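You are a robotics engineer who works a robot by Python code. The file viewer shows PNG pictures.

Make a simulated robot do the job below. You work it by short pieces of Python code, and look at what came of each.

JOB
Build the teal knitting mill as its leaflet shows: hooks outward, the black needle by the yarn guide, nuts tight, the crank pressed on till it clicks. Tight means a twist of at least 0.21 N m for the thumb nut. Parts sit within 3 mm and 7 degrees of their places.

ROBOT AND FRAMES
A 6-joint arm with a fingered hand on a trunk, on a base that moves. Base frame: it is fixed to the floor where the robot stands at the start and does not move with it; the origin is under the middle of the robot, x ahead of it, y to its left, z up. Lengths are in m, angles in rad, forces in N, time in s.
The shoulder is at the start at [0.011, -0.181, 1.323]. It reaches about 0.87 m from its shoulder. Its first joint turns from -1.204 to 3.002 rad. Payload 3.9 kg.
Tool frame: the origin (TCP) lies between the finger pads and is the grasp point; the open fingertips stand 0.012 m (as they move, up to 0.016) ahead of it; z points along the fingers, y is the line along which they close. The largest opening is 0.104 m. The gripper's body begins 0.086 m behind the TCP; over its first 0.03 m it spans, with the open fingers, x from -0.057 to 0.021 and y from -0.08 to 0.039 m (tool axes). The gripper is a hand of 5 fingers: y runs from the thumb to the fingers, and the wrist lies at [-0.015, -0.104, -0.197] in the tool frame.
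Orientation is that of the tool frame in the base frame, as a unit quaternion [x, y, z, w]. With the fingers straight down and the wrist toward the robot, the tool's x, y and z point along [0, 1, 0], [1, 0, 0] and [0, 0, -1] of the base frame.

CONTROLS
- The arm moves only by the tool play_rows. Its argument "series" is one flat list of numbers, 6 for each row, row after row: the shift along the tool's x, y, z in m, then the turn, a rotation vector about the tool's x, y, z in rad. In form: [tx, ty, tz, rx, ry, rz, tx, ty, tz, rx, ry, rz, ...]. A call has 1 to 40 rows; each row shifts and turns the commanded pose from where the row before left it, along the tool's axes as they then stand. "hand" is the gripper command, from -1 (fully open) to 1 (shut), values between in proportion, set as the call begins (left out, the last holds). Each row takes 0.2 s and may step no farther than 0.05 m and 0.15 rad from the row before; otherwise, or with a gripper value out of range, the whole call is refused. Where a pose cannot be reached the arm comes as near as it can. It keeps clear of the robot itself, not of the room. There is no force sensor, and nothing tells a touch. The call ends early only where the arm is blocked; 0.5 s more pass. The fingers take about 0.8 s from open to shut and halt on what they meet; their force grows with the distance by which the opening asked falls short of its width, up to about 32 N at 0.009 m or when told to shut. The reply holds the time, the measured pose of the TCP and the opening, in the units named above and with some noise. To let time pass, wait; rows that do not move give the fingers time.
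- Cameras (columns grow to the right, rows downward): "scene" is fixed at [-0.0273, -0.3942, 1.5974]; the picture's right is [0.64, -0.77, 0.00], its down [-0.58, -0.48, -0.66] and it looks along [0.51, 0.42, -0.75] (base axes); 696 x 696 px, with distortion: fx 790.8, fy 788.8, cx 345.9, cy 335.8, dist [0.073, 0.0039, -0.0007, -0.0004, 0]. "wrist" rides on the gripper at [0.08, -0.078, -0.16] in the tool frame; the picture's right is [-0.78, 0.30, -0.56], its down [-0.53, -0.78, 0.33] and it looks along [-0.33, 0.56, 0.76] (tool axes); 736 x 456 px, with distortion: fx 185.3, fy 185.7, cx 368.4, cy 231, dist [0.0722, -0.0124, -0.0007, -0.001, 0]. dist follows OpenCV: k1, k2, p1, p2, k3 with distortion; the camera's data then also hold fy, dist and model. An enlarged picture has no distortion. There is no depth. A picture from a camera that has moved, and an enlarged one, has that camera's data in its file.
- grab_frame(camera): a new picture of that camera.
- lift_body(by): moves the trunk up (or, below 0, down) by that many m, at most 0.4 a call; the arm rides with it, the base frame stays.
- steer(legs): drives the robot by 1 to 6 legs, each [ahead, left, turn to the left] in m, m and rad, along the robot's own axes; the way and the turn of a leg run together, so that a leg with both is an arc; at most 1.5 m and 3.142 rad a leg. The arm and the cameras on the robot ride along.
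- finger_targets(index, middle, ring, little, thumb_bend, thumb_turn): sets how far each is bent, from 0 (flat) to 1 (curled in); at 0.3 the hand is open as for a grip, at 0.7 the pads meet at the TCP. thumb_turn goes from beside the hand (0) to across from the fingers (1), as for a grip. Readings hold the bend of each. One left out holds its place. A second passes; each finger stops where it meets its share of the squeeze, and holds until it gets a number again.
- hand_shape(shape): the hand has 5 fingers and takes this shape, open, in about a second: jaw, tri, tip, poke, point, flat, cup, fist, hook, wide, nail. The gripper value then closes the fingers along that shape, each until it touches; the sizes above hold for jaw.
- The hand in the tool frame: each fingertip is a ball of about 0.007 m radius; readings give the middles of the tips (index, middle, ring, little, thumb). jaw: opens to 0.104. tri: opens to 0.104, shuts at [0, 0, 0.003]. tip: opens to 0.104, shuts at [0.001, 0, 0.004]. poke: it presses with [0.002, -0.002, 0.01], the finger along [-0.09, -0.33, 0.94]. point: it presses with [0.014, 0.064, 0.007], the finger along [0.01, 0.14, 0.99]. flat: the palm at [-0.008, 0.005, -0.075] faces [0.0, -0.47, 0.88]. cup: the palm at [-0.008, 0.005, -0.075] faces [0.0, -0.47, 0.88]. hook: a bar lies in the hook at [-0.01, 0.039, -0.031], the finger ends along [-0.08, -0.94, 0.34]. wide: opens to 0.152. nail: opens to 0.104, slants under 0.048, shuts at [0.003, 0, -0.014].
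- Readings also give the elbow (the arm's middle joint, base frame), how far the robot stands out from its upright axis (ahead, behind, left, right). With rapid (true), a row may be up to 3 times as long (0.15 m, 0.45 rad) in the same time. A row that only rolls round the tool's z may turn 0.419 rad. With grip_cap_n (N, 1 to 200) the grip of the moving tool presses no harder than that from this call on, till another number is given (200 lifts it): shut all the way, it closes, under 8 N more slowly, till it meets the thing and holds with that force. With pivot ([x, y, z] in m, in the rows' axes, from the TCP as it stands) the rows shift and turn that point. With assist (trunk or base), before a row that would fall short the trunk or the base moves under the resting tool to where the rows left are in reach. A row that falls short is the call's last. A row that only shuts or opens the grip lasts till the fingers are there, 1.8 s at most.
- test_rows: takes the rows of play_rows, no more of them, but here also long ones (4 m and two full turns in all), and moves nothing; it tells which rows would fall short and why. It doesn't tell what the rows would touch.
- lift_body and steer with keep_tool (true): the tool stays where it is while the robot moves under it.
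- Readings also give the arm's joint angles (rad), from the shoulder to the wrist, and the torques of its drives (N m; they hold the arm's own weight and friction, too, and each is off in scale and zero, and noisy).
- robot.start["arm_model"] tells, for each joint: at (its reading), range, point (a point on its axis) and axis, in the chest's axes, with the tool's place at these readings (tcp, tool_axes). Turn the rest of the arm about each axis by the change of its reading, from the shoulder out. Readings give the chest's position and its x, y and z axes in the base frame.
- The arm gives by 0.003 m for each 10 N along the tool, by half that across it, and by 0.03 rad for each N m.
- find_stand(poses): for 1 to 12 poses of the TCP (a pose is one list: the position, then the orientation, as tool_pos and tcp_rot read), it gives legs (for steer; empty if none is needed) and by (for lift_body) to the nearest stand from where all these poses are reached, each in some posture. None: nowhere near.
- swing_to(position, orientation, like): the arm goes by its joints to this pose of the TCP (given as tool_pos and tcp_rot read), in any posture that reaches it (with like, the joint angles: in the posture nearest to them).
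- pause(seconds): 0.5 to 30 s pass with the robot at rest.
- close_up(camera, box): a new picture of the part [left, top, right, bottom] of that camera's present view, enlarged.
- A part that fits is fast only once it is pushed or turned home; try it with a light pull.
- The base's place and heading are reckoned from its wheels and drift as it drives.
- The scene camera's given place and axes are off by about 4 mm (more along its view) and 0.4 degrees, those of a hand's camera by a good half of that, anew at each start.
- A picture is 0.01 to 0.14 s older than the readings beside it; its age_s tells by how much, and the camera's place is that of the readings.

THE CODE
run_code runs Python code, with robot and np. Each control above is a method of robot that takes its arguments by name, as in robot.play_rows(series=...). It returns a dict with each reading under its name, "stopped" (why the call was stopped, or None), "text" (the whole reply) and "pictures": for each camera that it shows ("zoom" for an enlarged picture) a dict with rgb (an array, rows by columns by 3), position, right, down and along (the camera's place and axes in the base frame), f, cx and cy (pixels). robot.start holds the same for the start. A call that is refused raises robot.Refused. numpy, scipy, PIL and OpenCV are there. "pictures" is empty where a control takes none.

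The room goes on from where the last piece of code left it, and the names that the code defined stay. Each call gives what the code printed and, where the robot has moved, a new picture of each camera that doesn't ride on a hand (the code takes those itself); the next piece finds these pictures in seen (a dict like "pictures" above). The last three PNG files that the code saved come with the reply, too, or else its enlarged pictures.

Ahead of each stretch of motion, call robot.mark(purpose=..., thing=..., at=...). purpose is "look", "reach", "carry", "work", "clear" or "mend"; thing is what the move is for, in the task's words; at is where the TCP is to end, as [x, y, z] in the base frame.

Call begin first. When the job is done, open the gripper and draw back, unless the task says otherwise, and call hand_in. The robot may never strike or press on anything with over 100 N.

Request:
begin()

```text
The code runs in /workdir/runs/start0.
time: 0.0
tool_pos: [0.4637, -0.3579, 0.9383]
tcp_rot: [0.708, 0.707, 0.0, 0.0]
gripper_width: 0.1037
shape: jaw
bend: [0.3, 0.3, 0.3, 0.3, 0.3, 0.97]
fingertips: [[0.0066, 0.0588, 0.0031], [-0.011, 0.0593, 0.0036], [-0.0288, 0.059, 0.0003], [-0.0426, 0.0577, -0.019], [0.0007, -0.0591, 0.0018]]
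joint angles: [0.077, 0.534, 0.0, 1.934, 0.457, -1.318, 0.187]
joint torques: [9.04, 8.17, 0.09, 5.86, -0.91, 0.79, -0.03]
elbow: [0.0601, -0.3518, 1.0401]
trunk travel left (down, up): [-0.425, 0.032]
robot x, y, heading: [0.0019, 0.0011, 0.004]
stands out: [0.54, 0.284, 0.284, 0.423]
chest position: [-0.0285, -0.0039, 1.3223]
chest axes: [[1.0, 0.0, -0.0038], [0.0, 1.0, 0.0031], [0.0038, -0.0031, 1.0]]
at 0 s; pictures: scene
```

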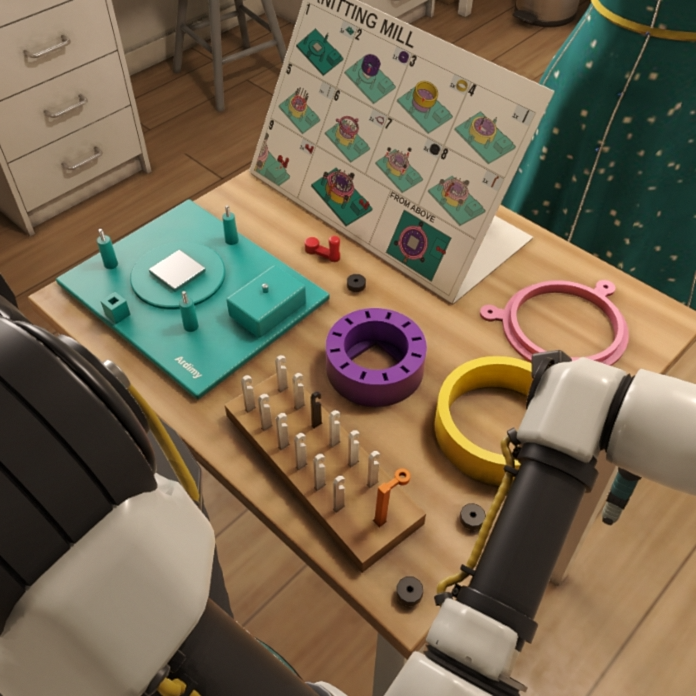

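```python
from PIL import Image
import json
print({k:v for k,v in robot.start.items() if k not in ('pictures','text')})
for i,b in enumerate([[250,0,420,170],[370,20,560,210],[250,120,490,310]]):
    r=robot.close_up(camera='scene',box=b)
    p=r['pictures']['zoom']
    print({k:v for k,v in p.items() if k!='rgb'},p['rgb'].shape)
    Image.fromarray(p['rgb']).save(f'z{i}.png')
```

```text
{'stopped': None, 'time': 0.0, 'tool_pos': [0.4637, -0.3579, 0.9383], 'tcp_rot': [0.708, 0.707, 0.0, 0.0], 'gripper_width': 0.1037, 'shape': 'jaw', 'bend': [0.3, 0.3, 0.3, 0.3, 0.3, 0.97], 'fingertips': [[0.0066, 0.0588, 0.0031], [-0.011, 0.0593, 0.0036], [-0.0288, 0.059, 0.0003], [-0.0426, 0.0577, -0.019], [0.0007, -0.0591, 0.0018]], 'joint angles': [0.077, 0.534, 0.0, 1.934, 0.457, -1.318, 0.187], 'joint torques': [9.04, 8.17, 0.09, 5.86, -0.91, 0.79, -0.03], 'elbow': [0.0601, -0.3518, 1.0401], 'trunk travel left (down, up)': [-0.425, 0.032], 'robot x, y, heading': [0.0019, 0.0011, 0.004], 'stands out': [0.54, 0.284, 0.284, 0.423], 'chest position': [-0.0285, -0.0039, 1.3223], 'chest axes': [[1.0, 0.0, -0.0038], [0.0, 1.0, 0.0031], [0.0038, -0.0031, 1.0]], 'arm_model': {'at': [0.07645, 0.53494, 0.0, 1.93348, 0.45658, -1.3186, 0.18692], 'range': [[-1.15192, 2.96706], [-0.40143, 2.56563], [0.0, 0.0], [0.03491, 2.51327], [-2.86234, 2.86234], [-2.00713, 2.00713], [-3.00197, 3.00197]], 'point': [[0.0395, -0.1075, 0.0014], [0.0395, -0.1772, 0.0016], [0.0461, -0.228, -0.0834], [0.0912, -0.3467, -0.2794], [0.1917, -0.3434, -0.2661], [0.3881, -0.3665, -0.1815], [0.4214, -0.3668, -0.2253]], 'axis': [[0.0, -1.0, 0.0031], [-0.9971, -0.0002, -0.0767], [0.0, 0.0, 0.0], [-0.0391, -0.8587, 0.5109], [0.9088, 0.182, 0.3755], [0.148, -0.982, 0.1177], [0.6046, -0.0043, -0.7965]], 'slides': [False, False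, False, False, False, False, False], 'tcp': [0.4932, -0.3526, -0.3784], 'tool_axes': [[-0.0001, 1.0, -0.0055], [1.0, 0.0001, 0.0034], [0.0034, -0.0055, -1.0]]}}
{'position': array([-0.0273, -0.3942,  1.5974]), 'right': array([ 0.6391, -0.7691,  0.    ]), 'down': array([-0.5791, -0.4812, -0.6581]), 'along': array([ 0.5061,  0.4206, -0.753 ]), 'f': 3251.6, 'cx': 392.4, 'cy': 1370.6, 'age_s': 0.092} (696, 696, 3)
{'position': array([-0.0273, -0.3942,  1.5974]), 'right': array([ 0.6391, -0.7691,  0.    ]), 'down': array([-0.5791, -0.4812, -0.6581]), 'along': array([ 0.5061,  0.4206, -0.753 ]), 'f': 2916.7, 'cx': -88.2, 'cy': 1155.6, 'age_s': 0.092} (696, 696, 3)
{'position': array([-0.0273, -0.3942,  1.5974]), 'right': array([ 0.6391, -0.7691,  0.    ]), 'down': array([-0.5791, -0.4812, -0.6581]), 'along': array([ 0.5061,  0.4206, -0.753 ]), 'f': 2297.8, 'cx': 278.2, 'cy': 697.8, 'age_s': 0.092} (696, 696, 3)
at 0 s; pictures: z0.png, z1.png, z2.png
```

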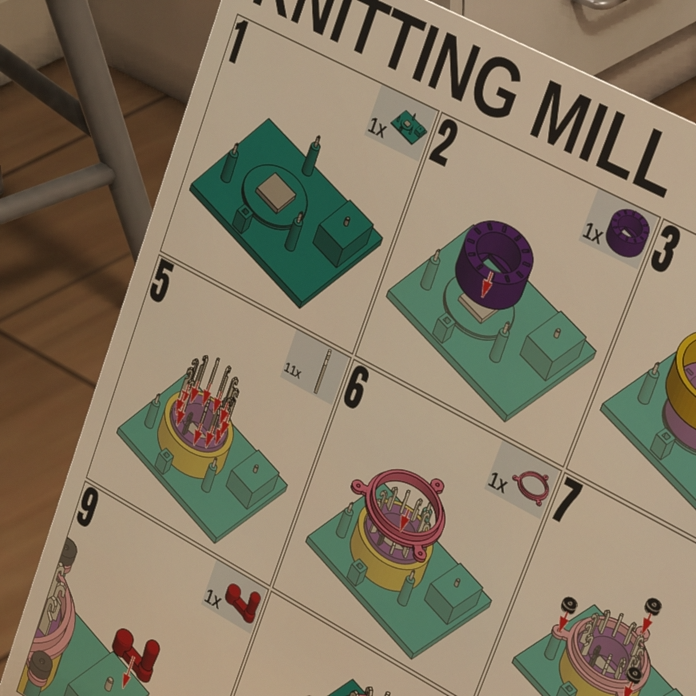

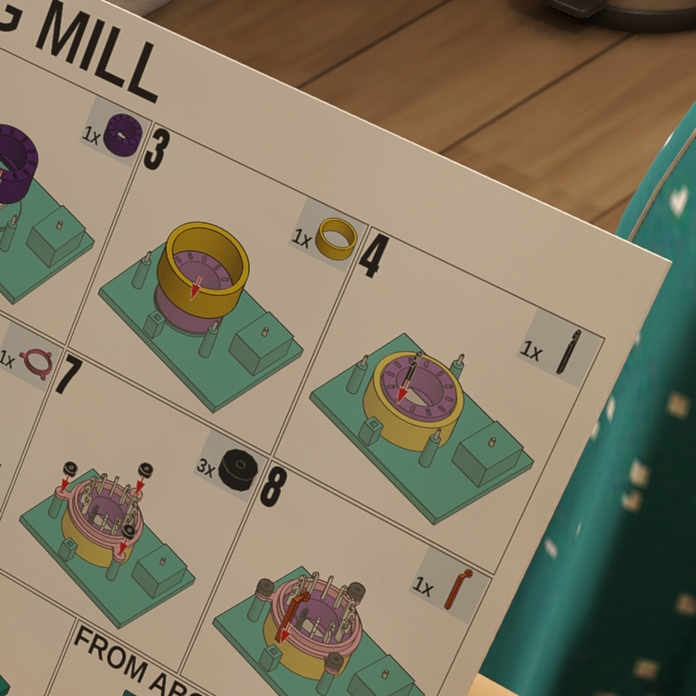

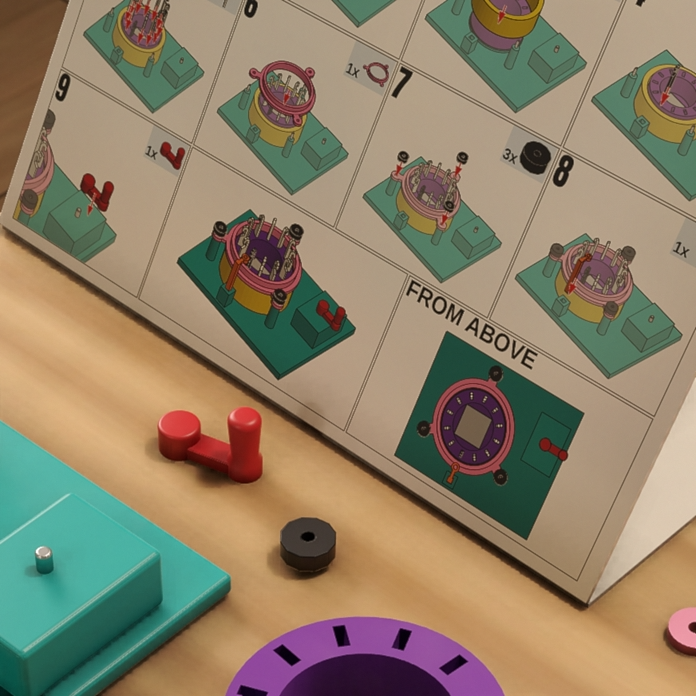

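```python
def zoom(b,name=None,cam='scene'):
    r=robot.close_up(camera=cam,box=[int(x) for x in b])
    p=r['pictures']['zoom']
    if name: Image.fromarray(p['rgb']).save(name+'.png')
    return p
zoom([375,190,465,280],'z0')
zoom([300,150,385,235],'z1')
zoom([245,125,325,205],'z2')
```

```text
at 0 s; pictures: z0.png, z1.png, z2.png
```

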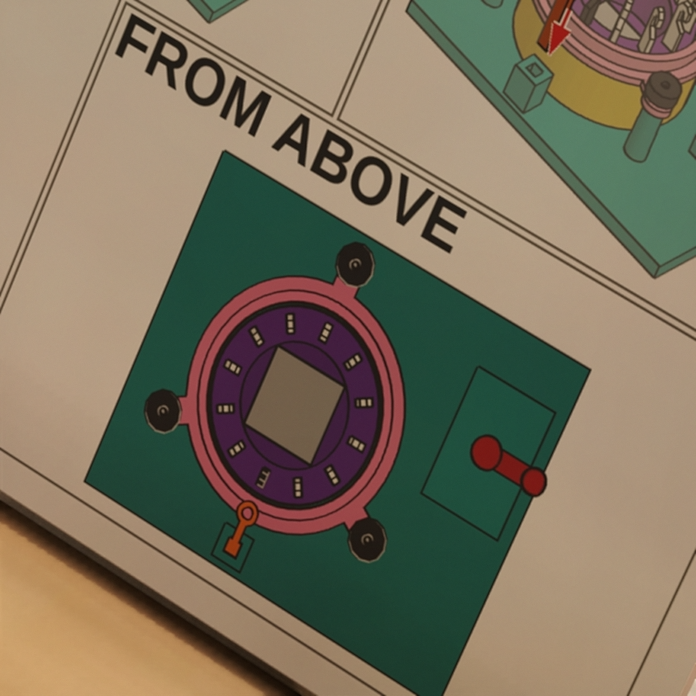

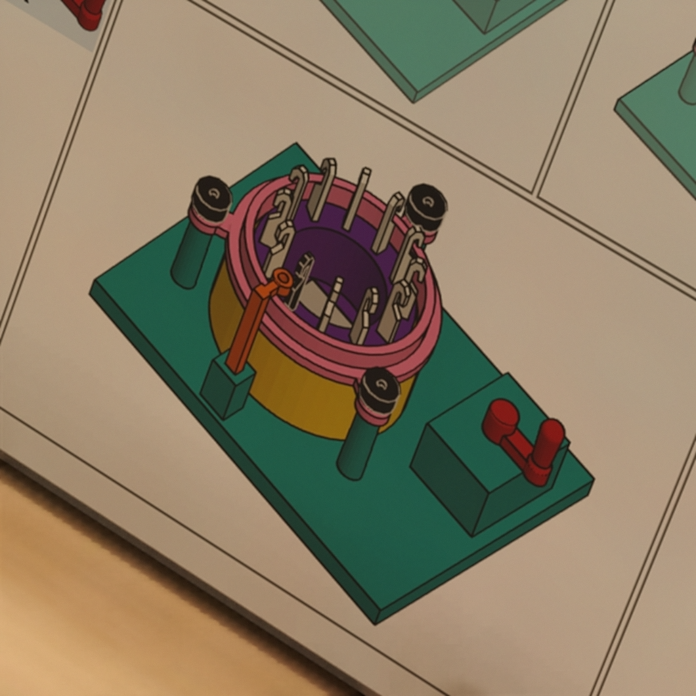

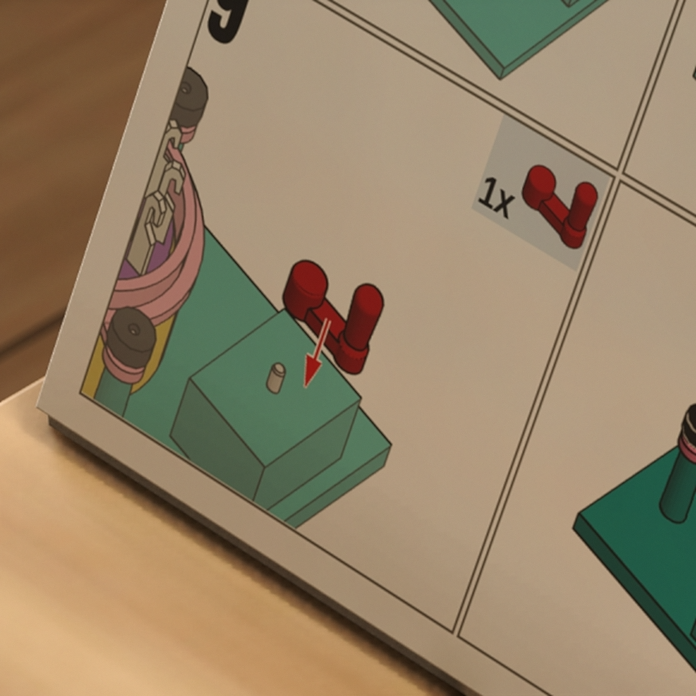

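```python
zoom([450,90,540,180],'z0')
zoom([270,65,345,140],'z1')
zoom([420,150,510,240],'z2')
```

```text
at 0 s; pictures: z0.png, z1.png, z2.png
```

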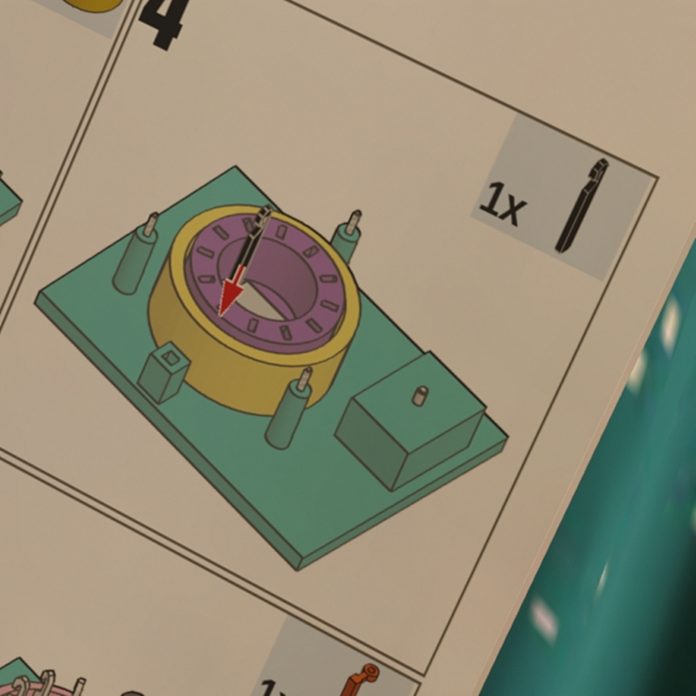

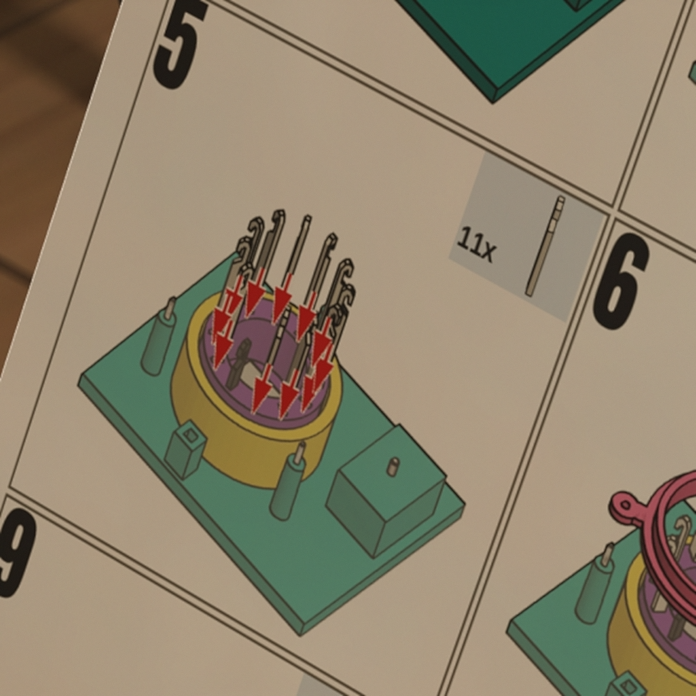

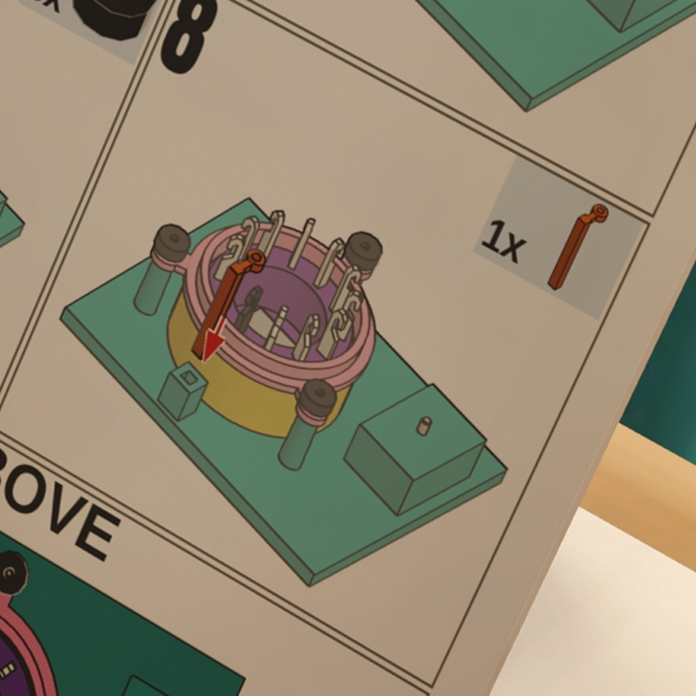

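```python
zoom([50,150,340,440],'z0')
zoom([215,340,445,570],'z1')
zoom([310,295,440,425],'z2')
```

```text
at 0 s; pictures: z0.png, z1.png, z2.png
```

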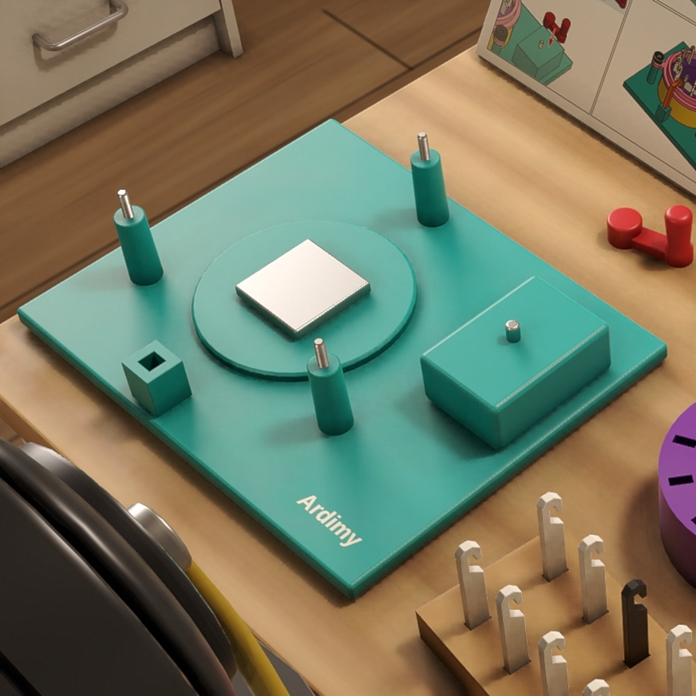

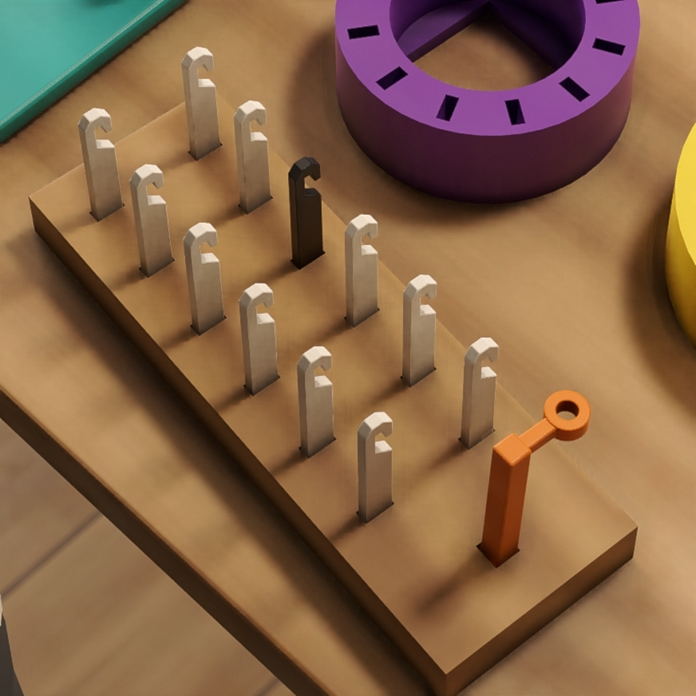

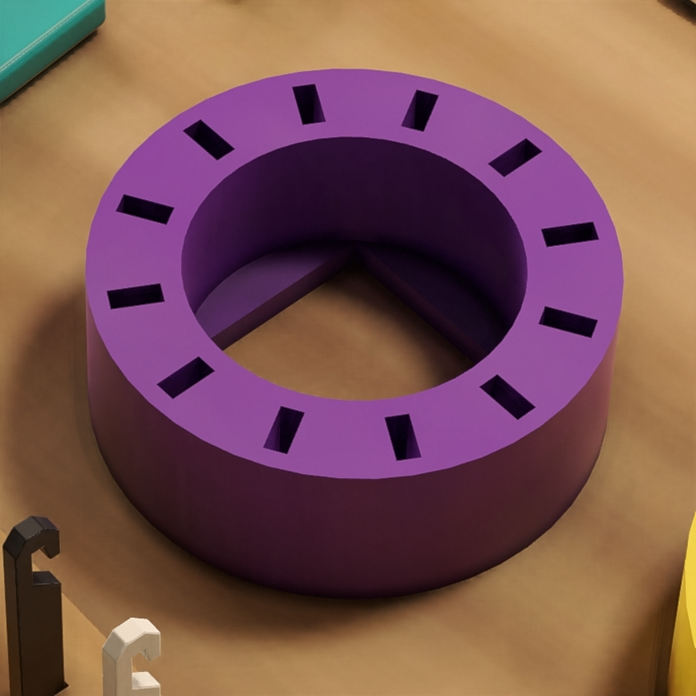

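```python
zoom([420,260,650,490],'z0')
zoom([370,480,510,620],'z1')
r=robot.grab_frame(camera='wrist')
p=r['pictures']['wrist']; W0=p
print({k:v for k,v in p.items() if k!='rgb'})
Image.fromarray(p['rgb']).resize((1472,912),Image.LANCZOS).save('z2.png')
print({k:v for k,v in robot.start['pictures']['scene'].items() if k!='rgb'})
```

```text
{'position': array([ 0.3873, -0.2776,  1.0965]), 'right': array([ 0.2969, -0.7774,  0.5546]), 'down': array([-0.7773, -0.534 , -0.3325]), 'along': array([ 0.5546, -0.3324, -0.7629]), 'f': 185.3, 'cx': 368.4, 'cy': 231.0, 'fy': 185.7, 'dist': array([ 0.0722, -0.0124, -0.0007, -0.001 ,  0.    ]), 'model': 'radial', 'age_s': 0.042}
{'position': array([-0.0273, -0.3942,  1.5974]), 'right': array([ 0.6391, -0.7691,  0.    ]), 'down': array([-0.5791, -0.4812, -0.6581]), 'along': array([ 0.5061,  0.4206, -0.753 ]), 'f': 790.8, 'cx': 345.9, 'cy': 335.8, 'fy': 788.8, 'dist': array([ 0.073 ,  0.0039, -0.0007, -0.0004,  0.    ]), 'model': 'radial', 'age_s': 0.092}
at 0 s; pictures: z0.png, z1.png, z2.png
```

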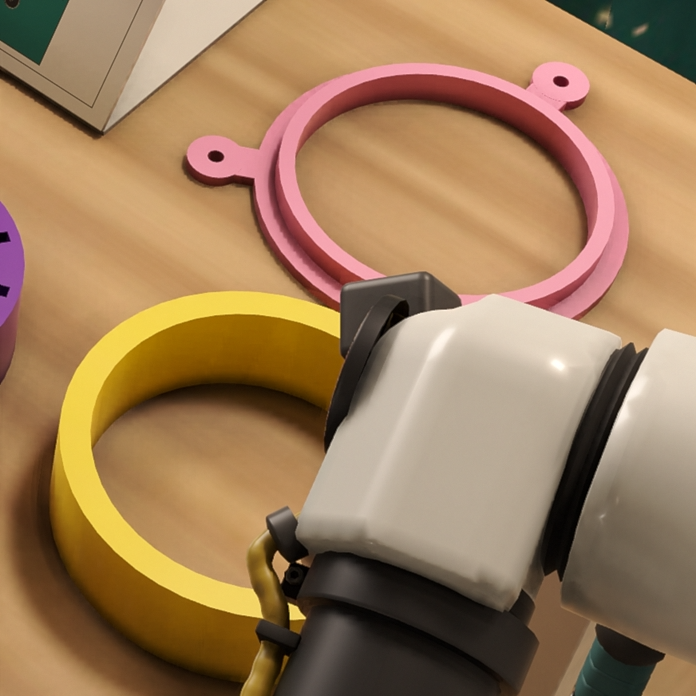

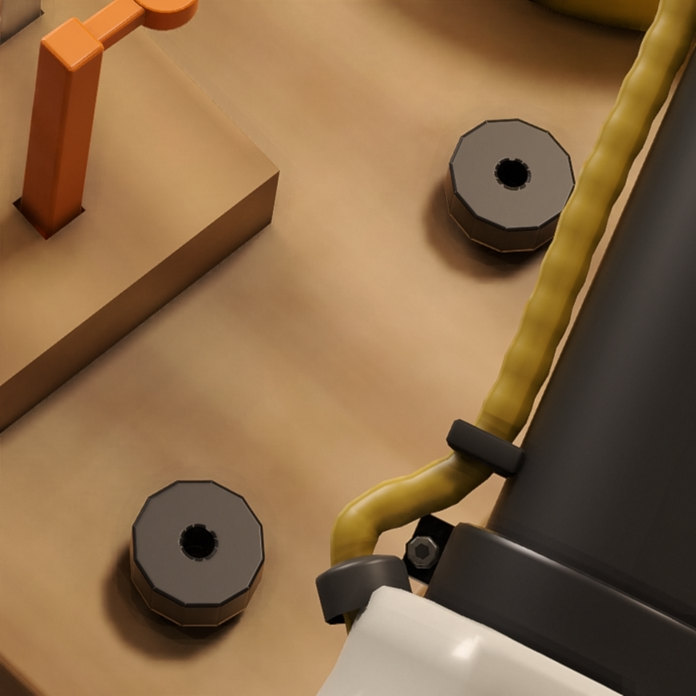

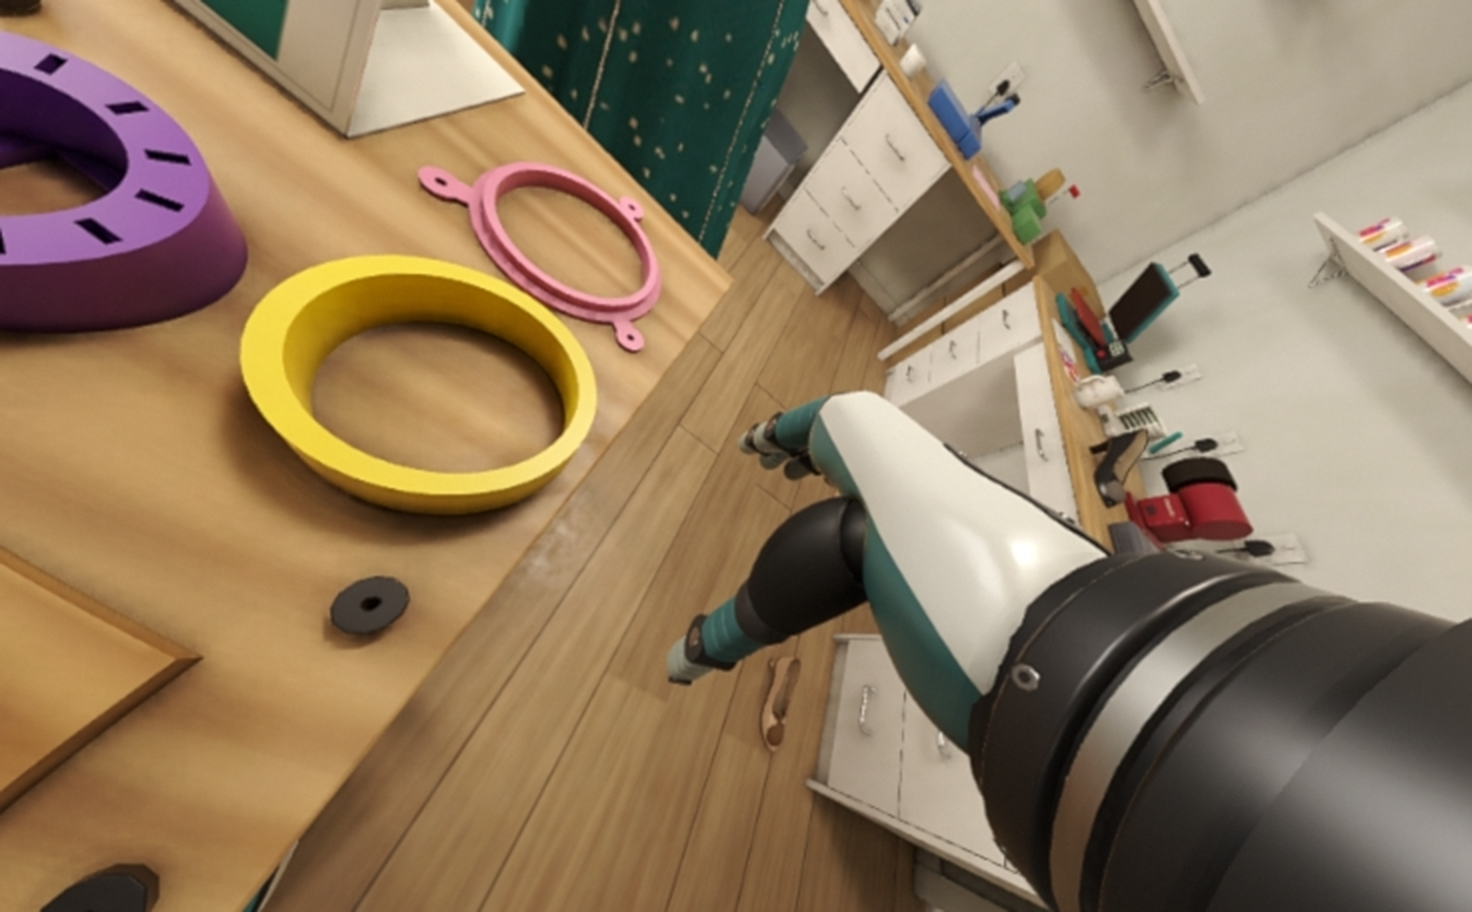

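```python
import cv2
from scipy.spatial.transform import Rotation as Rot
from scipy.optimize import least_squares
def camR(p): return np.array([p['right'],p['down'],p['along']],float)
def ray(p,u,v):
    K=np.array([[p['f'],0,p['cx']],[0,p.get('fy',p['f']),p['cy']],[0,0,1.]])
    if 'dist' in p and p['dist'] is not None:
        xy=cv2.undistortPointsIter(np.array([[[u,v]]],float),K,np.array(p['dist'],float),None,None,(cv2.TERM_CRITERIA_COUNT|cv2.TERM_CRITERIA_EPS,100,1e-10))[0,0]
    else: xy=[(u-K[0,2])/K[0,0],(v-K[1,2])/K[1,1]]
    d=camR(p).T@np.array([xy[0],xy[1],1.]); return np.array(p['position'],float),d/np.linalg.norm(d)
def proj(p,X):
    X=np.atleast_2d(X); c=(X-np.array(p['position']))@camR(p).T
    x=c[:,0]/c[:,2]; y=c[:,1]/c[:,2]
    if 'dist' in p and p['dist'] is not None:
        k1,k2,p1,p2,k3=p['dist']; r2=x*x+y*y; s=1+k1*r2+k2*r2**2+k3*r2**3
        x,y=x*s+2*p1*x*y+p2*(r2+2*x*x), y*s+p1*(r2+2*y*y)+2*p2*x*y
    return np.squeeze(np.c_[p['f']*x+p['cx'],p.get('fy',p['f'])*y+p['cy']])
def onz(p,u,v,z):
    o,d=ray(p,u,v); return o+d*(z-o[2])/d[2]
def tri(*obs):
    A=np.zeros((3,3));b=np.zeros(3);rs=[]
    for p,u,v in obs:
        o,d=ray(p,u,v); M=np.eye(3)-np.outer(d,d); A+=M;b+=M@o; rs.append((o,M))
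    X=np.linalg.solve(A,b); return X,[float(np.linalg.norm(M@(X-o))) for o,M in rs]
np.set_printoptions(precision=4,suppress=True,linewidth=160)
S0=robot.start['pictures']['scene']
wa=zoom([190,60,350,190],'z0','wrist')
wb=zoom([130,250,250,350],'z1','wrist')
wc=zoom([0,0,140,180],'z2','wrist')
for p in (wa,wb,wc): print({k:v for k,v in p.items() if k!='rgb'},p['rgb'].shape)
sa=zoom([420,260,650,490]); sb=zoom([370,480,510,620]); sc=zoom([310,295,440,425])
```

```text
{'position': array([ 0.3873, -0.2776,  1.0965]), 'right': array([ 0.2969, -0.7774,  0.5546]), 'down': array([-0.7773, -0.534 , -0.3325]), 'along': array([ 0.5546, -0.3324, -0.7629]), 'f': 680.2, 'cx': 709.7, 'cy': 596.1, 'age_s': 0.042} (454, 736, 3)
{'position': array([ 0.3873, -0.2776,  1.0965]), 'right': array([ 0.2969, -0.7774,  0.5546]), 'down': array([-0.7773, -0.534 , -0.3325]), 'along': array([ 0.5546, -0.3324, -0.7629]), 'f': 879.7, 'cx': 1159.3, 'cy': -84.3, 'age_s': 0.042} (454, 736, 3)
{'position': array([ 0.3873, -0.2776,  1.0965]), 'right': array([ 0.2969, -0.7774,  0.5546]), 'down': array([-0.7773, -0.534 , -0.3325]), 'along': array([ 0.5546, -0.3324, -0.7629]), 'f': 494.5, 'cx': 954.4, 'cy': 575.9, 'age_s': 0.042} (454, 736, 3)
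at 0 s; pictures: z0.png, z1.png, z2.png
```

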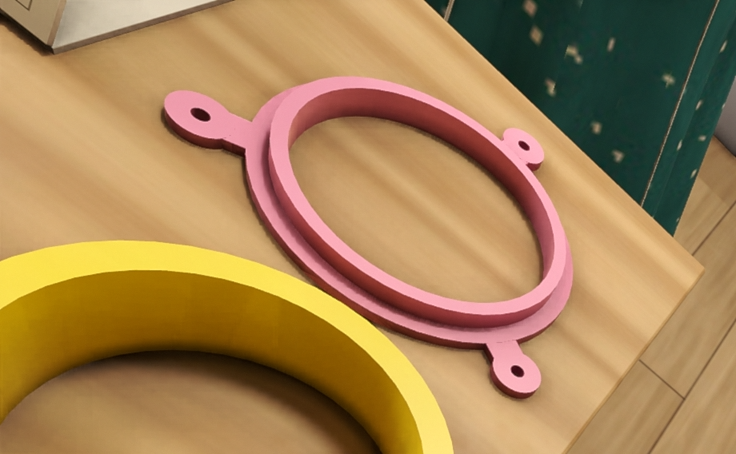

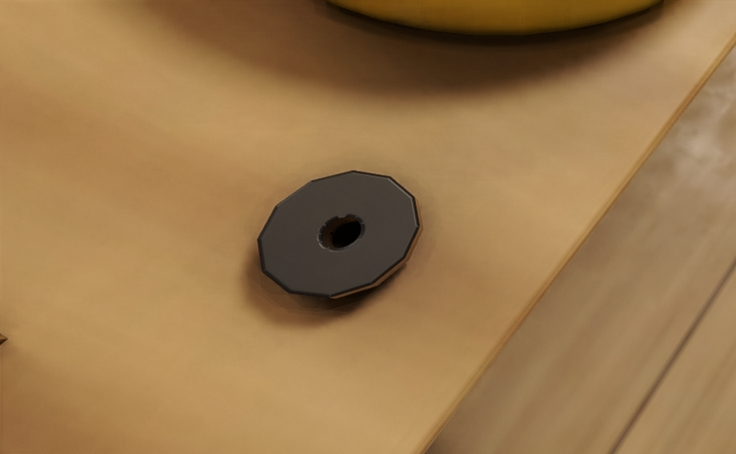

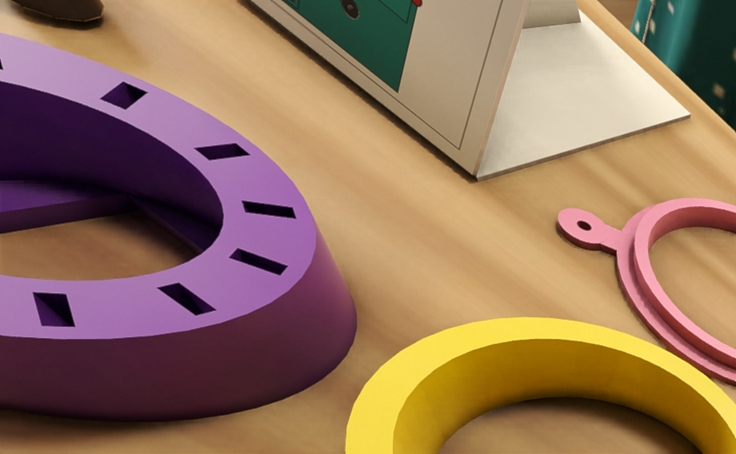

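```python
print('ear1',tri((sa,215.5,156),(wa,201,114.5)))
print('ear2',tri((sa,561,81),(wa,524,146)))
print('nut',tri((sb,512,174),(wb,341,232)))
print('leaflet corner',tri((sa,104,131),(wa,52,53)))
# purple slots
sl_s=[(309,104),(420,110),(515,157),(570,234),(568,322),(507,396),(403,437),(284,430),(186,377),(135,296),(145,209),(209,139)]
sl_w=[(124,95),(222,151),(269,209),(258,262),(187,298),(54,309)]
for off in range(12):
    res=[tri((sc,*sl_s[(off+i)%12]),(wc,*sl_w[i])) for i in range(6)]
    e=np.mean([r[1][0] for r in res])
    if e<0.004: print(off,e,np.array([r[0] for r in res]))
```

```text
ear1 (array([ 0.6932, -0.061 ,  0.7712]), [0.0008301755638601739, 0.0008301755638601371])
ear2 (array([ 0.8237, -0.1712,  0.7898]), [0.003346927266978909, 0.0033469272669788483])
nut (array([ 0.3866, -0.2341,  0.8166]), [0.0036841325969042406, 0.003684132596904236])
leaflet corner (array([ 0.6658, -0.0146,  0.7767]), [0.0028095237127496514, 0.002809523712749454])
1 0.0026856355939438273 [[ 0.5455  0.0105  0.834 ]
 [ 0.5488 -0.0163  0.8331]
 [ 0.5376 -0.0413  0.8329]
 [ 0.5139 -0.0584  0.8344]
 [ 0.486  -0.0617  0.8359]
 [ 0.46   -0.0517  0.8378]]
at 0 s; pictures: none, as the robot has not moved
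```

```python
sbase=zoom([50,150,340,440]); srack=zoom([215,340,445,570])
for zt in (0.79,):
    print('plate corners top',[onz(sbase,*q,zt+0.012) for q in [(19,310),(332,119),(667,347),(353,588)]])
    print('square',[onz(sbase,*q,zt+0.025) for q in [(237,287),(309,239),(370,285),(298,333)]])
    print('post feet',[onz(sbase,*q,zt+0.012) for q in [(146,273),(433,215),(336,422)]])
    print('rack',[onz(srack,*q,zt+0.02) for q in [(30,197),(445,672),(636,526)]])
    print('needle feet',[onz(srack,*q,zt+0.02) for q in [(107,211),(156,267),(208,325),(261,385),(317,447),(375,511),(205,150),(255,204),(307,260),(362,317),(419,377),(477,438),(498,548)]])
    P=np.array([onz(sc,*q,zt+0.045) for q in sl_s]); c=P.mean(0); print('purple',c,np.linalg.norm(P-c,axis=1),np.degrees(np.arctan2(*(P-c)[:,1::-1].T)))
    print('purple outer',np.linalg.norm(onz(sc,86,272,zt+.045)-onz(sc,623,272,zt+.045)),'inner',np.linalg.norm(onz(sc,182,270,zt+.045)-onz(sc,527,270,zt+.045)))
    print('nuts',onz(sb,512,174,zt+.014),onz(sb,198,541,zt+.014), np.linalg.norm(onz(sb,133,541,zt+.014)-onz(sb,264,541,zt+.014)))
    print('ears',onz(sa,215.5,156,zt+.005),onz(sa,561,81,zt+.005))
    print('crank',onz(S0,312,243,zt+.02),'nut',onz(S0,356,280,zt+.014))
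    print('table corners',onz(S0,29,298,zt),onz(S0,409,660,zt),onz(S0,696,335,zt))
    print('leaflet foot',onz(S0,251,172,zt),onz(S0,453,302,zt),onz(S0,532,237,zt))
import inspect
print([m for m in dir(robot) if not m.startswith('_')])
```

```text
plate corners top [array([0.3287, 0.4318, 0.802 ]), array([0.5688, 0.4198, 0.802 ]), array([0.5511, 0.1164, 0.802 ]), array([0.3133, 0.1288, 0.802 ])]
square [array([0.4169, 0.3351, 0.815 ]), array([0.4724, 0.3334, 0.815 ]), array([0.4682, 0.276 , 0.815 ]), array([0.4141, 0.279 , 0.815 ])]
post feet [array([0.3972, 0.3988, 0.802 ]), array([0.5449, 0.3025, 0.802 ]), array([0.3876, 0.2214, 0.802 ])]
rack [array([0.3205, 0.0877, 0.81  ]), array([ 0.2689, -0.1704,  0.81  ]), array([ 0.3574, -0.1883,  0.81  ])]
needle feet [array([0.3354, 0.0588, 0.81  ]), array([0.3283, 0.0248, 0.81  ]), array([ 0.3214, -0.0094,  0.81  ]), array([ 0.3144, -0.0433,  0.81  ]), array([ 0.3078, -0.0774,  0.81  ]), array([ 0.3012, -0.1112,  0.81  ]), array([0.3834, 0.0494, 0.81  ]), array([0.3762, 0.0152, 0.81  ]), array([ 0.369 , -0.0189,  0.81  ]), array([ 0.3625, -0.0531,  0.81  ]), array([ 0.3557, -0.0874,  0.81  ]), array([ 0.349, -0.121,  0.81 ]), array([ 0.3183, -0.1551,  0.81  ])]
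purple [ 0.4984 -0.0071  0.835 ] [0.0528 0.0528 0.0526 0.0527 0.0528 0.0526 0.0529 0.0529 0.0526 0.0528 0.0528 0.0529] [  50.3996   20.4938   -9.5371  -39.7436  -69.867   -99.5946 -129.4956 -159.441   170.4217  140.3354  110.2764   80.1897]
purple outer 0.1272294467641558 inner 0.08177303672042442
nuts [ 0.3931 -0.2278  0.804 ] [ 0.2802 -0.2248  0.804 ] 0.027340563107163516
ears [ 0.6735 -0.0705  0.795 ] [ 0.8182 -0.1692  0.795 ]
crank [0.6099 0.2002 0.81  ] nut [0.5962 0.1053 0.804 ]
table corners [0.2864 0.4422 0.79  ] [ 0.2269 -0.2641  0.79  ] [ 0.8159 -0.3029  0.79  ]
leaflet foot [0.6917 0.4066 0.79  ] [ 0.6603 -0.0186  0.79  ] [ 0.8485 -0.0327  0.79  ]
['Refused', 'start']
at 0 s; pictures: 023_zoom.png, 024_zoom.png
```

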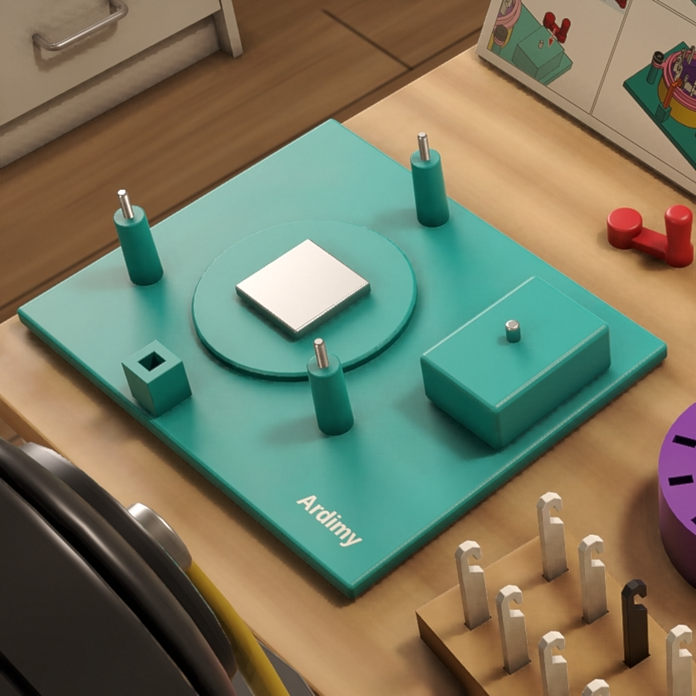

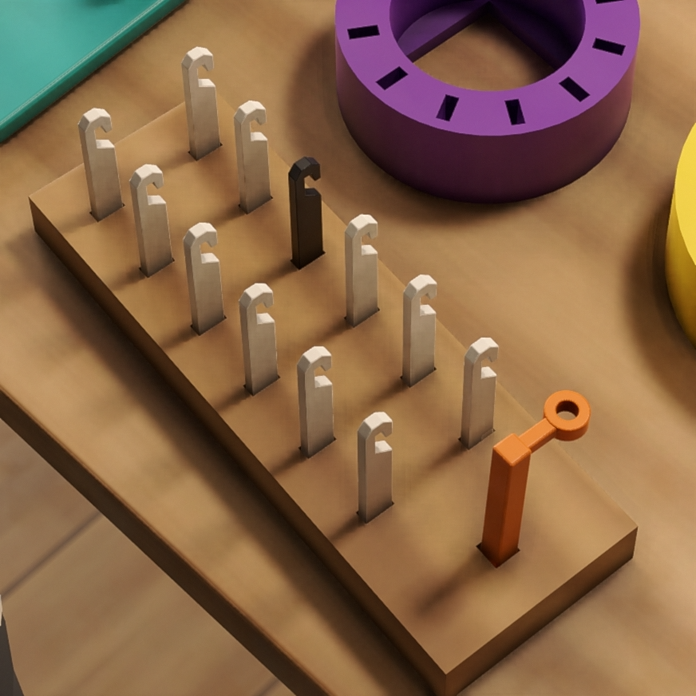

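```python
AM=robot.start['arm_model']
q0=np.array(AM['at']); PT=np.array(AM['point']); AX=np.array(AM['axis']); RG=np.array(AM['range'])
JI=[0,1,3,4,5,6]
for j in JI: AX[j]/=np.linalg.norm(AX[j])
tcp0=np.array(AM['tcp']); TA=Rot.from_matrix(np.array(AM['tool_axes']).T).as_matrix()
chestP=np.array(robot.start['chest position']); chestR=np.array(robot.start['chest axes']).T
def fk(q,cp=None,full=False):
    cp=chestP if cp is None else cp
    R=np.eye(3); t=np.zeros(3); pts=[];axs=[]
    for j in JI:
        pts.append(R@PT[j]+t); axs.append(R@AX[j])
        Rj=Rot.from_rotvec(AX[j]*(q[j]-q0[j])).as_matrix()
        t=R@(PT[j]-Rj@PT[j])+t; R=R@Rj
    P=cp+chestR@(R@tcp0+t); Rt=chestR@R@TA
    if full: return P,Rt,cp+np.array(pts)@chestR.T,np.array(axs)@chestR.T
    return P,Rt
def Rdown(psi):
    c,s=np.cos(psi),np.sin(psi); return np.array([[-s,c,0],[c,s,0],[0,0,-1.]]).T
def ik(P,R,qi,cp=None,it=60):
    q=np.array(qi,float)
    for k in range(it):
        p,Rt,pts,axs=fk(q,cp,True)
        e=np.r_[P-p,0.3*Rot.from_matrix(R@Rt.T).as_rotvec()]
        if np.linalg.norm(e)<1e-5: break
        J=np.r_[np.cross(axs,p-pts).T,0.3*axs.T]
        dq=np.linalg.solve(J.T@J+1e-5*np.eye(6),J.T@e)
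        dq*=min(1,0.3/np.abs(dq).max())
        q[JI]+=dq; q=np.clip(q,RG[:,0],RG[:,1])
    return q,np.linalg.norm(e)
print(fk(q0)[0])
def sweep(P,cp=None,lo=-200,hi=260,st=20,pr=True):
    out={}
    qs,e=ik(P,Rdown(0),q0,cp)
    for sg in (1,-1):
        q=qs.copy()
        for a in np.arange(0,hi if sg>0 else -lo,5):
            q,e=ik(P,Rdown(np.radians(sg*a)),q,cp)
            if e>1e-3: break
            out[sg*a]=q.copy()
    if pr:
        for a in sorted(out):
            if a%st==0: print(a,out[a][JI].round(2),'elbow',fk(out[a],cp,True)[2][2].round(2))
    return (min(out),max(out)) if out else None
for nm,P in dict(mill=[0.443,0.306,0.90],rack=[0.34,-0.03,0.86],nut=[0.28,-0.225,0.8],pink=[0.72,-0.17,0.8],crank=[0.61,0.2,0.81]).items():
    print(nm); print(sweep(np.array(P),st=30))
```

```text
[ 0.4633 -0.3553  0.9409]
mill
None
rack
None
nut
-120 [-0.07 -0.31  1.6  -0.88 -1.83  2.02] elbow [ 0.02 -0.08  1.01]
-90 [-0.24 -0.36  1.73 -1.   -1.46  1.58] elbow [-0.03 -0.06  1.02]
-60 [-0.39 -0.35  1.88 -0.89 -1.12  1.11] elbow [-0.08 -0.07  1.02]
-30 [-0.48 -0.24  2.01 -0.52 -0.93  0.53] elbow [-0.11 -0.1   1.03]
0 [-0.52 -0.01  2.11 -0.01 -0.95 -0.01] elbow [-0.13 -0.18  1.02]
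30 [-0.49  0.26  2.13  0.5  -1.03 -0.46] elbow [-0.11 -0.27  1.03]
60 [-0.38  0.43  2.06  0.9  -1.23 -0.92] elbow [-0.07 -0.32  1.03]
90 [-0.2   0.41  1.93  1.04 -1.59 -1.37] elbow [-0.02 -0.31  1.02]
120 [-0.02  0.27  1.8   0.91 -2.   -1.83] elbow [ 0.03 -0.27  1.  ]
(np.int64(-135), np.int64(120))
pink
None
crank
None
at 0 s; pictures: none, as the robot has not moved
```

```python
import time
def yawrange(P,cp,step=10):
    # find a seed
    best=None
    for a0 in (0,40,-40,80,-80):
        q,e=ik(P,Rdown(np.radians(a0)),q0,cp,it=40)
        if e<1e-3: best=(a0,q);break
    if best is None: return None
    r=[]
    for sg in (-1,1):
        q=best[1].copy(); a=best[0]
        while abs(a)<300:
            q2,e=ik(P,Rdown(np.radians(a+sg*step)),q,cp,it=15)
            if e>1e-3: break
            q=q2;a+=sg*step
        r.append(a)
    return tuple(r)
t=time.time()
for dz in (0,-0.1):
    cp=chestP+[0,0,dz]
    print('dz',dz)
    for x in (0.3,0.4,0.5,0.6):
        print(x,[ (y,yawrange(np.array([x,y,0.89]),cp)) for y in (-0.5,-0.4,-0.3,-0.2,-0.1,-0.05,0.0)])
print(time.time()-t)
```

```text
dz 0
0.3 [(-0.5, (50, 110)), (-0.4, (-100, -20)), (-0.3, (-110, 120)), (-0.2, (-10, 100)), (-0.1, (40, 80)), (-0.05, None), (0.0, None)]
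0.4 [(-0.5, (-130, 100)), (-0.4, (-110, 100)), (-0.3, (-110, 100)), (-0.2, (-50, 100)), (-0.1, (30, 90)), (-0.05, (60, 90)), (0.0, None)]
0.5 [(-0.5, (-130, 50)), (-0.4, (-150, 90)), (-0.3, (-140, 130)), (-0.2, (-130, 110)), (-0.1, (0, 120)), (-0.05, (30, 150)), (0.0, (60, 140))]
0.6 [(-0.5, (-70, 0)), (-0.4, (-90, 40)), (-0.3, (-90, 60)), (-0.2, (-90, 80)), (-0.1, (-80, 80)), (-0.05, (0, 80)), (0.0, (20, 80))]
dz -0.1
0.3 [(-0.5, None), (-0.4, None), (-0.3, (-90, -40)), (-0.2, (70, 100)), (-0.1, None), (-0.05, None), (0.0, None)]
0.4 [(-0.5, (40, 90)), (-0.4, (40, 100)), (-0.3, (-90, 100)), (-0.2, (-20, 80)), (-0.1, (40, 50)), (-0.05, None), (0.0, None)]
0.5 [(-0.5, (-140, 70)), (-0.4, (-110, 90)), (-0.3, (-100, 90)), (-0.2, (-100, 80)), (-0.1, (20, 80)), (-0.05, (40, 80)), (0.0, (70, 90))]
0.6 [(-0.5, (-90, 20)), (-0.4, (-110, 50)), (-0.3, (-110, 80)), (-0.2, (-110, 90)), (-0.1, (-20, 100)), (-0.05, (10, 100)), (0.0, (40, 100))]
3.761319160461426
at 0 s; pictures: none, as the robot has not moved
```

```python
def quat(R): return Rot.from_matrix(R).as_quat().tolist()
def pose(P,a): return list(map(float,P))+quat(Rdown(np.radians(a)))
for nm,ps in dict(
  purple=[pose([0.498,-0.007,0.83],0),pose([0.443,0.306,0.86],0)],
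  needles=[pose([0.35,-0.12,0.86],79),pose([0.35,-0.12,0.86],-101),pose([0.38,0.05,0.86],79),pose([0.38,0.05,0.86],-101),pose([0.443,0.36,0.92],0),pose([0.39,0.306,0.92],90),pose([0.39,0.306,0.92],-90),pose([0.5,0.306,0.92],90),pose([0.5,0.306,0.92],-90)],
  one=[pose([0.498,-0.007,0.83],0)],
  ).items():
    r=robot.find_stand(poses=ps); print(nm,r['text'])
```

```text
purple legs: [[-0.075, 0.15, 0.0], [0.0, 0.0, 0.524]]
by: 0.0
needles legs: None
by: None
one legs: [[-0.075, 0.075, 0.0], [0.0, 0.0, 0.262]]
by: 0.0
at 0 s; pictures: scene
```

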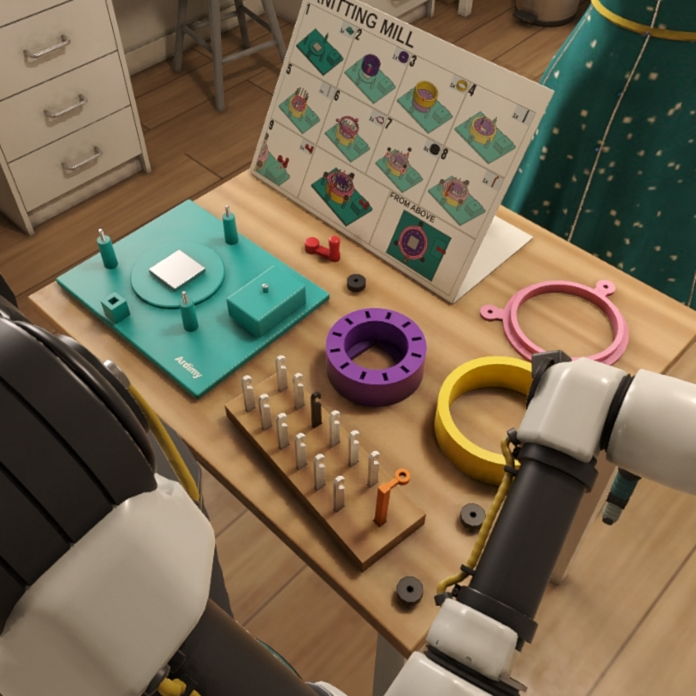

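```python
zn=zoom([290,385,406,520],'z0')
zoom([500,92,540,132],'z1')
zoom([290,220,406,310],'z2')
```

```text
at 0 s; pictures: z0.png, z1.png, z2.png
```

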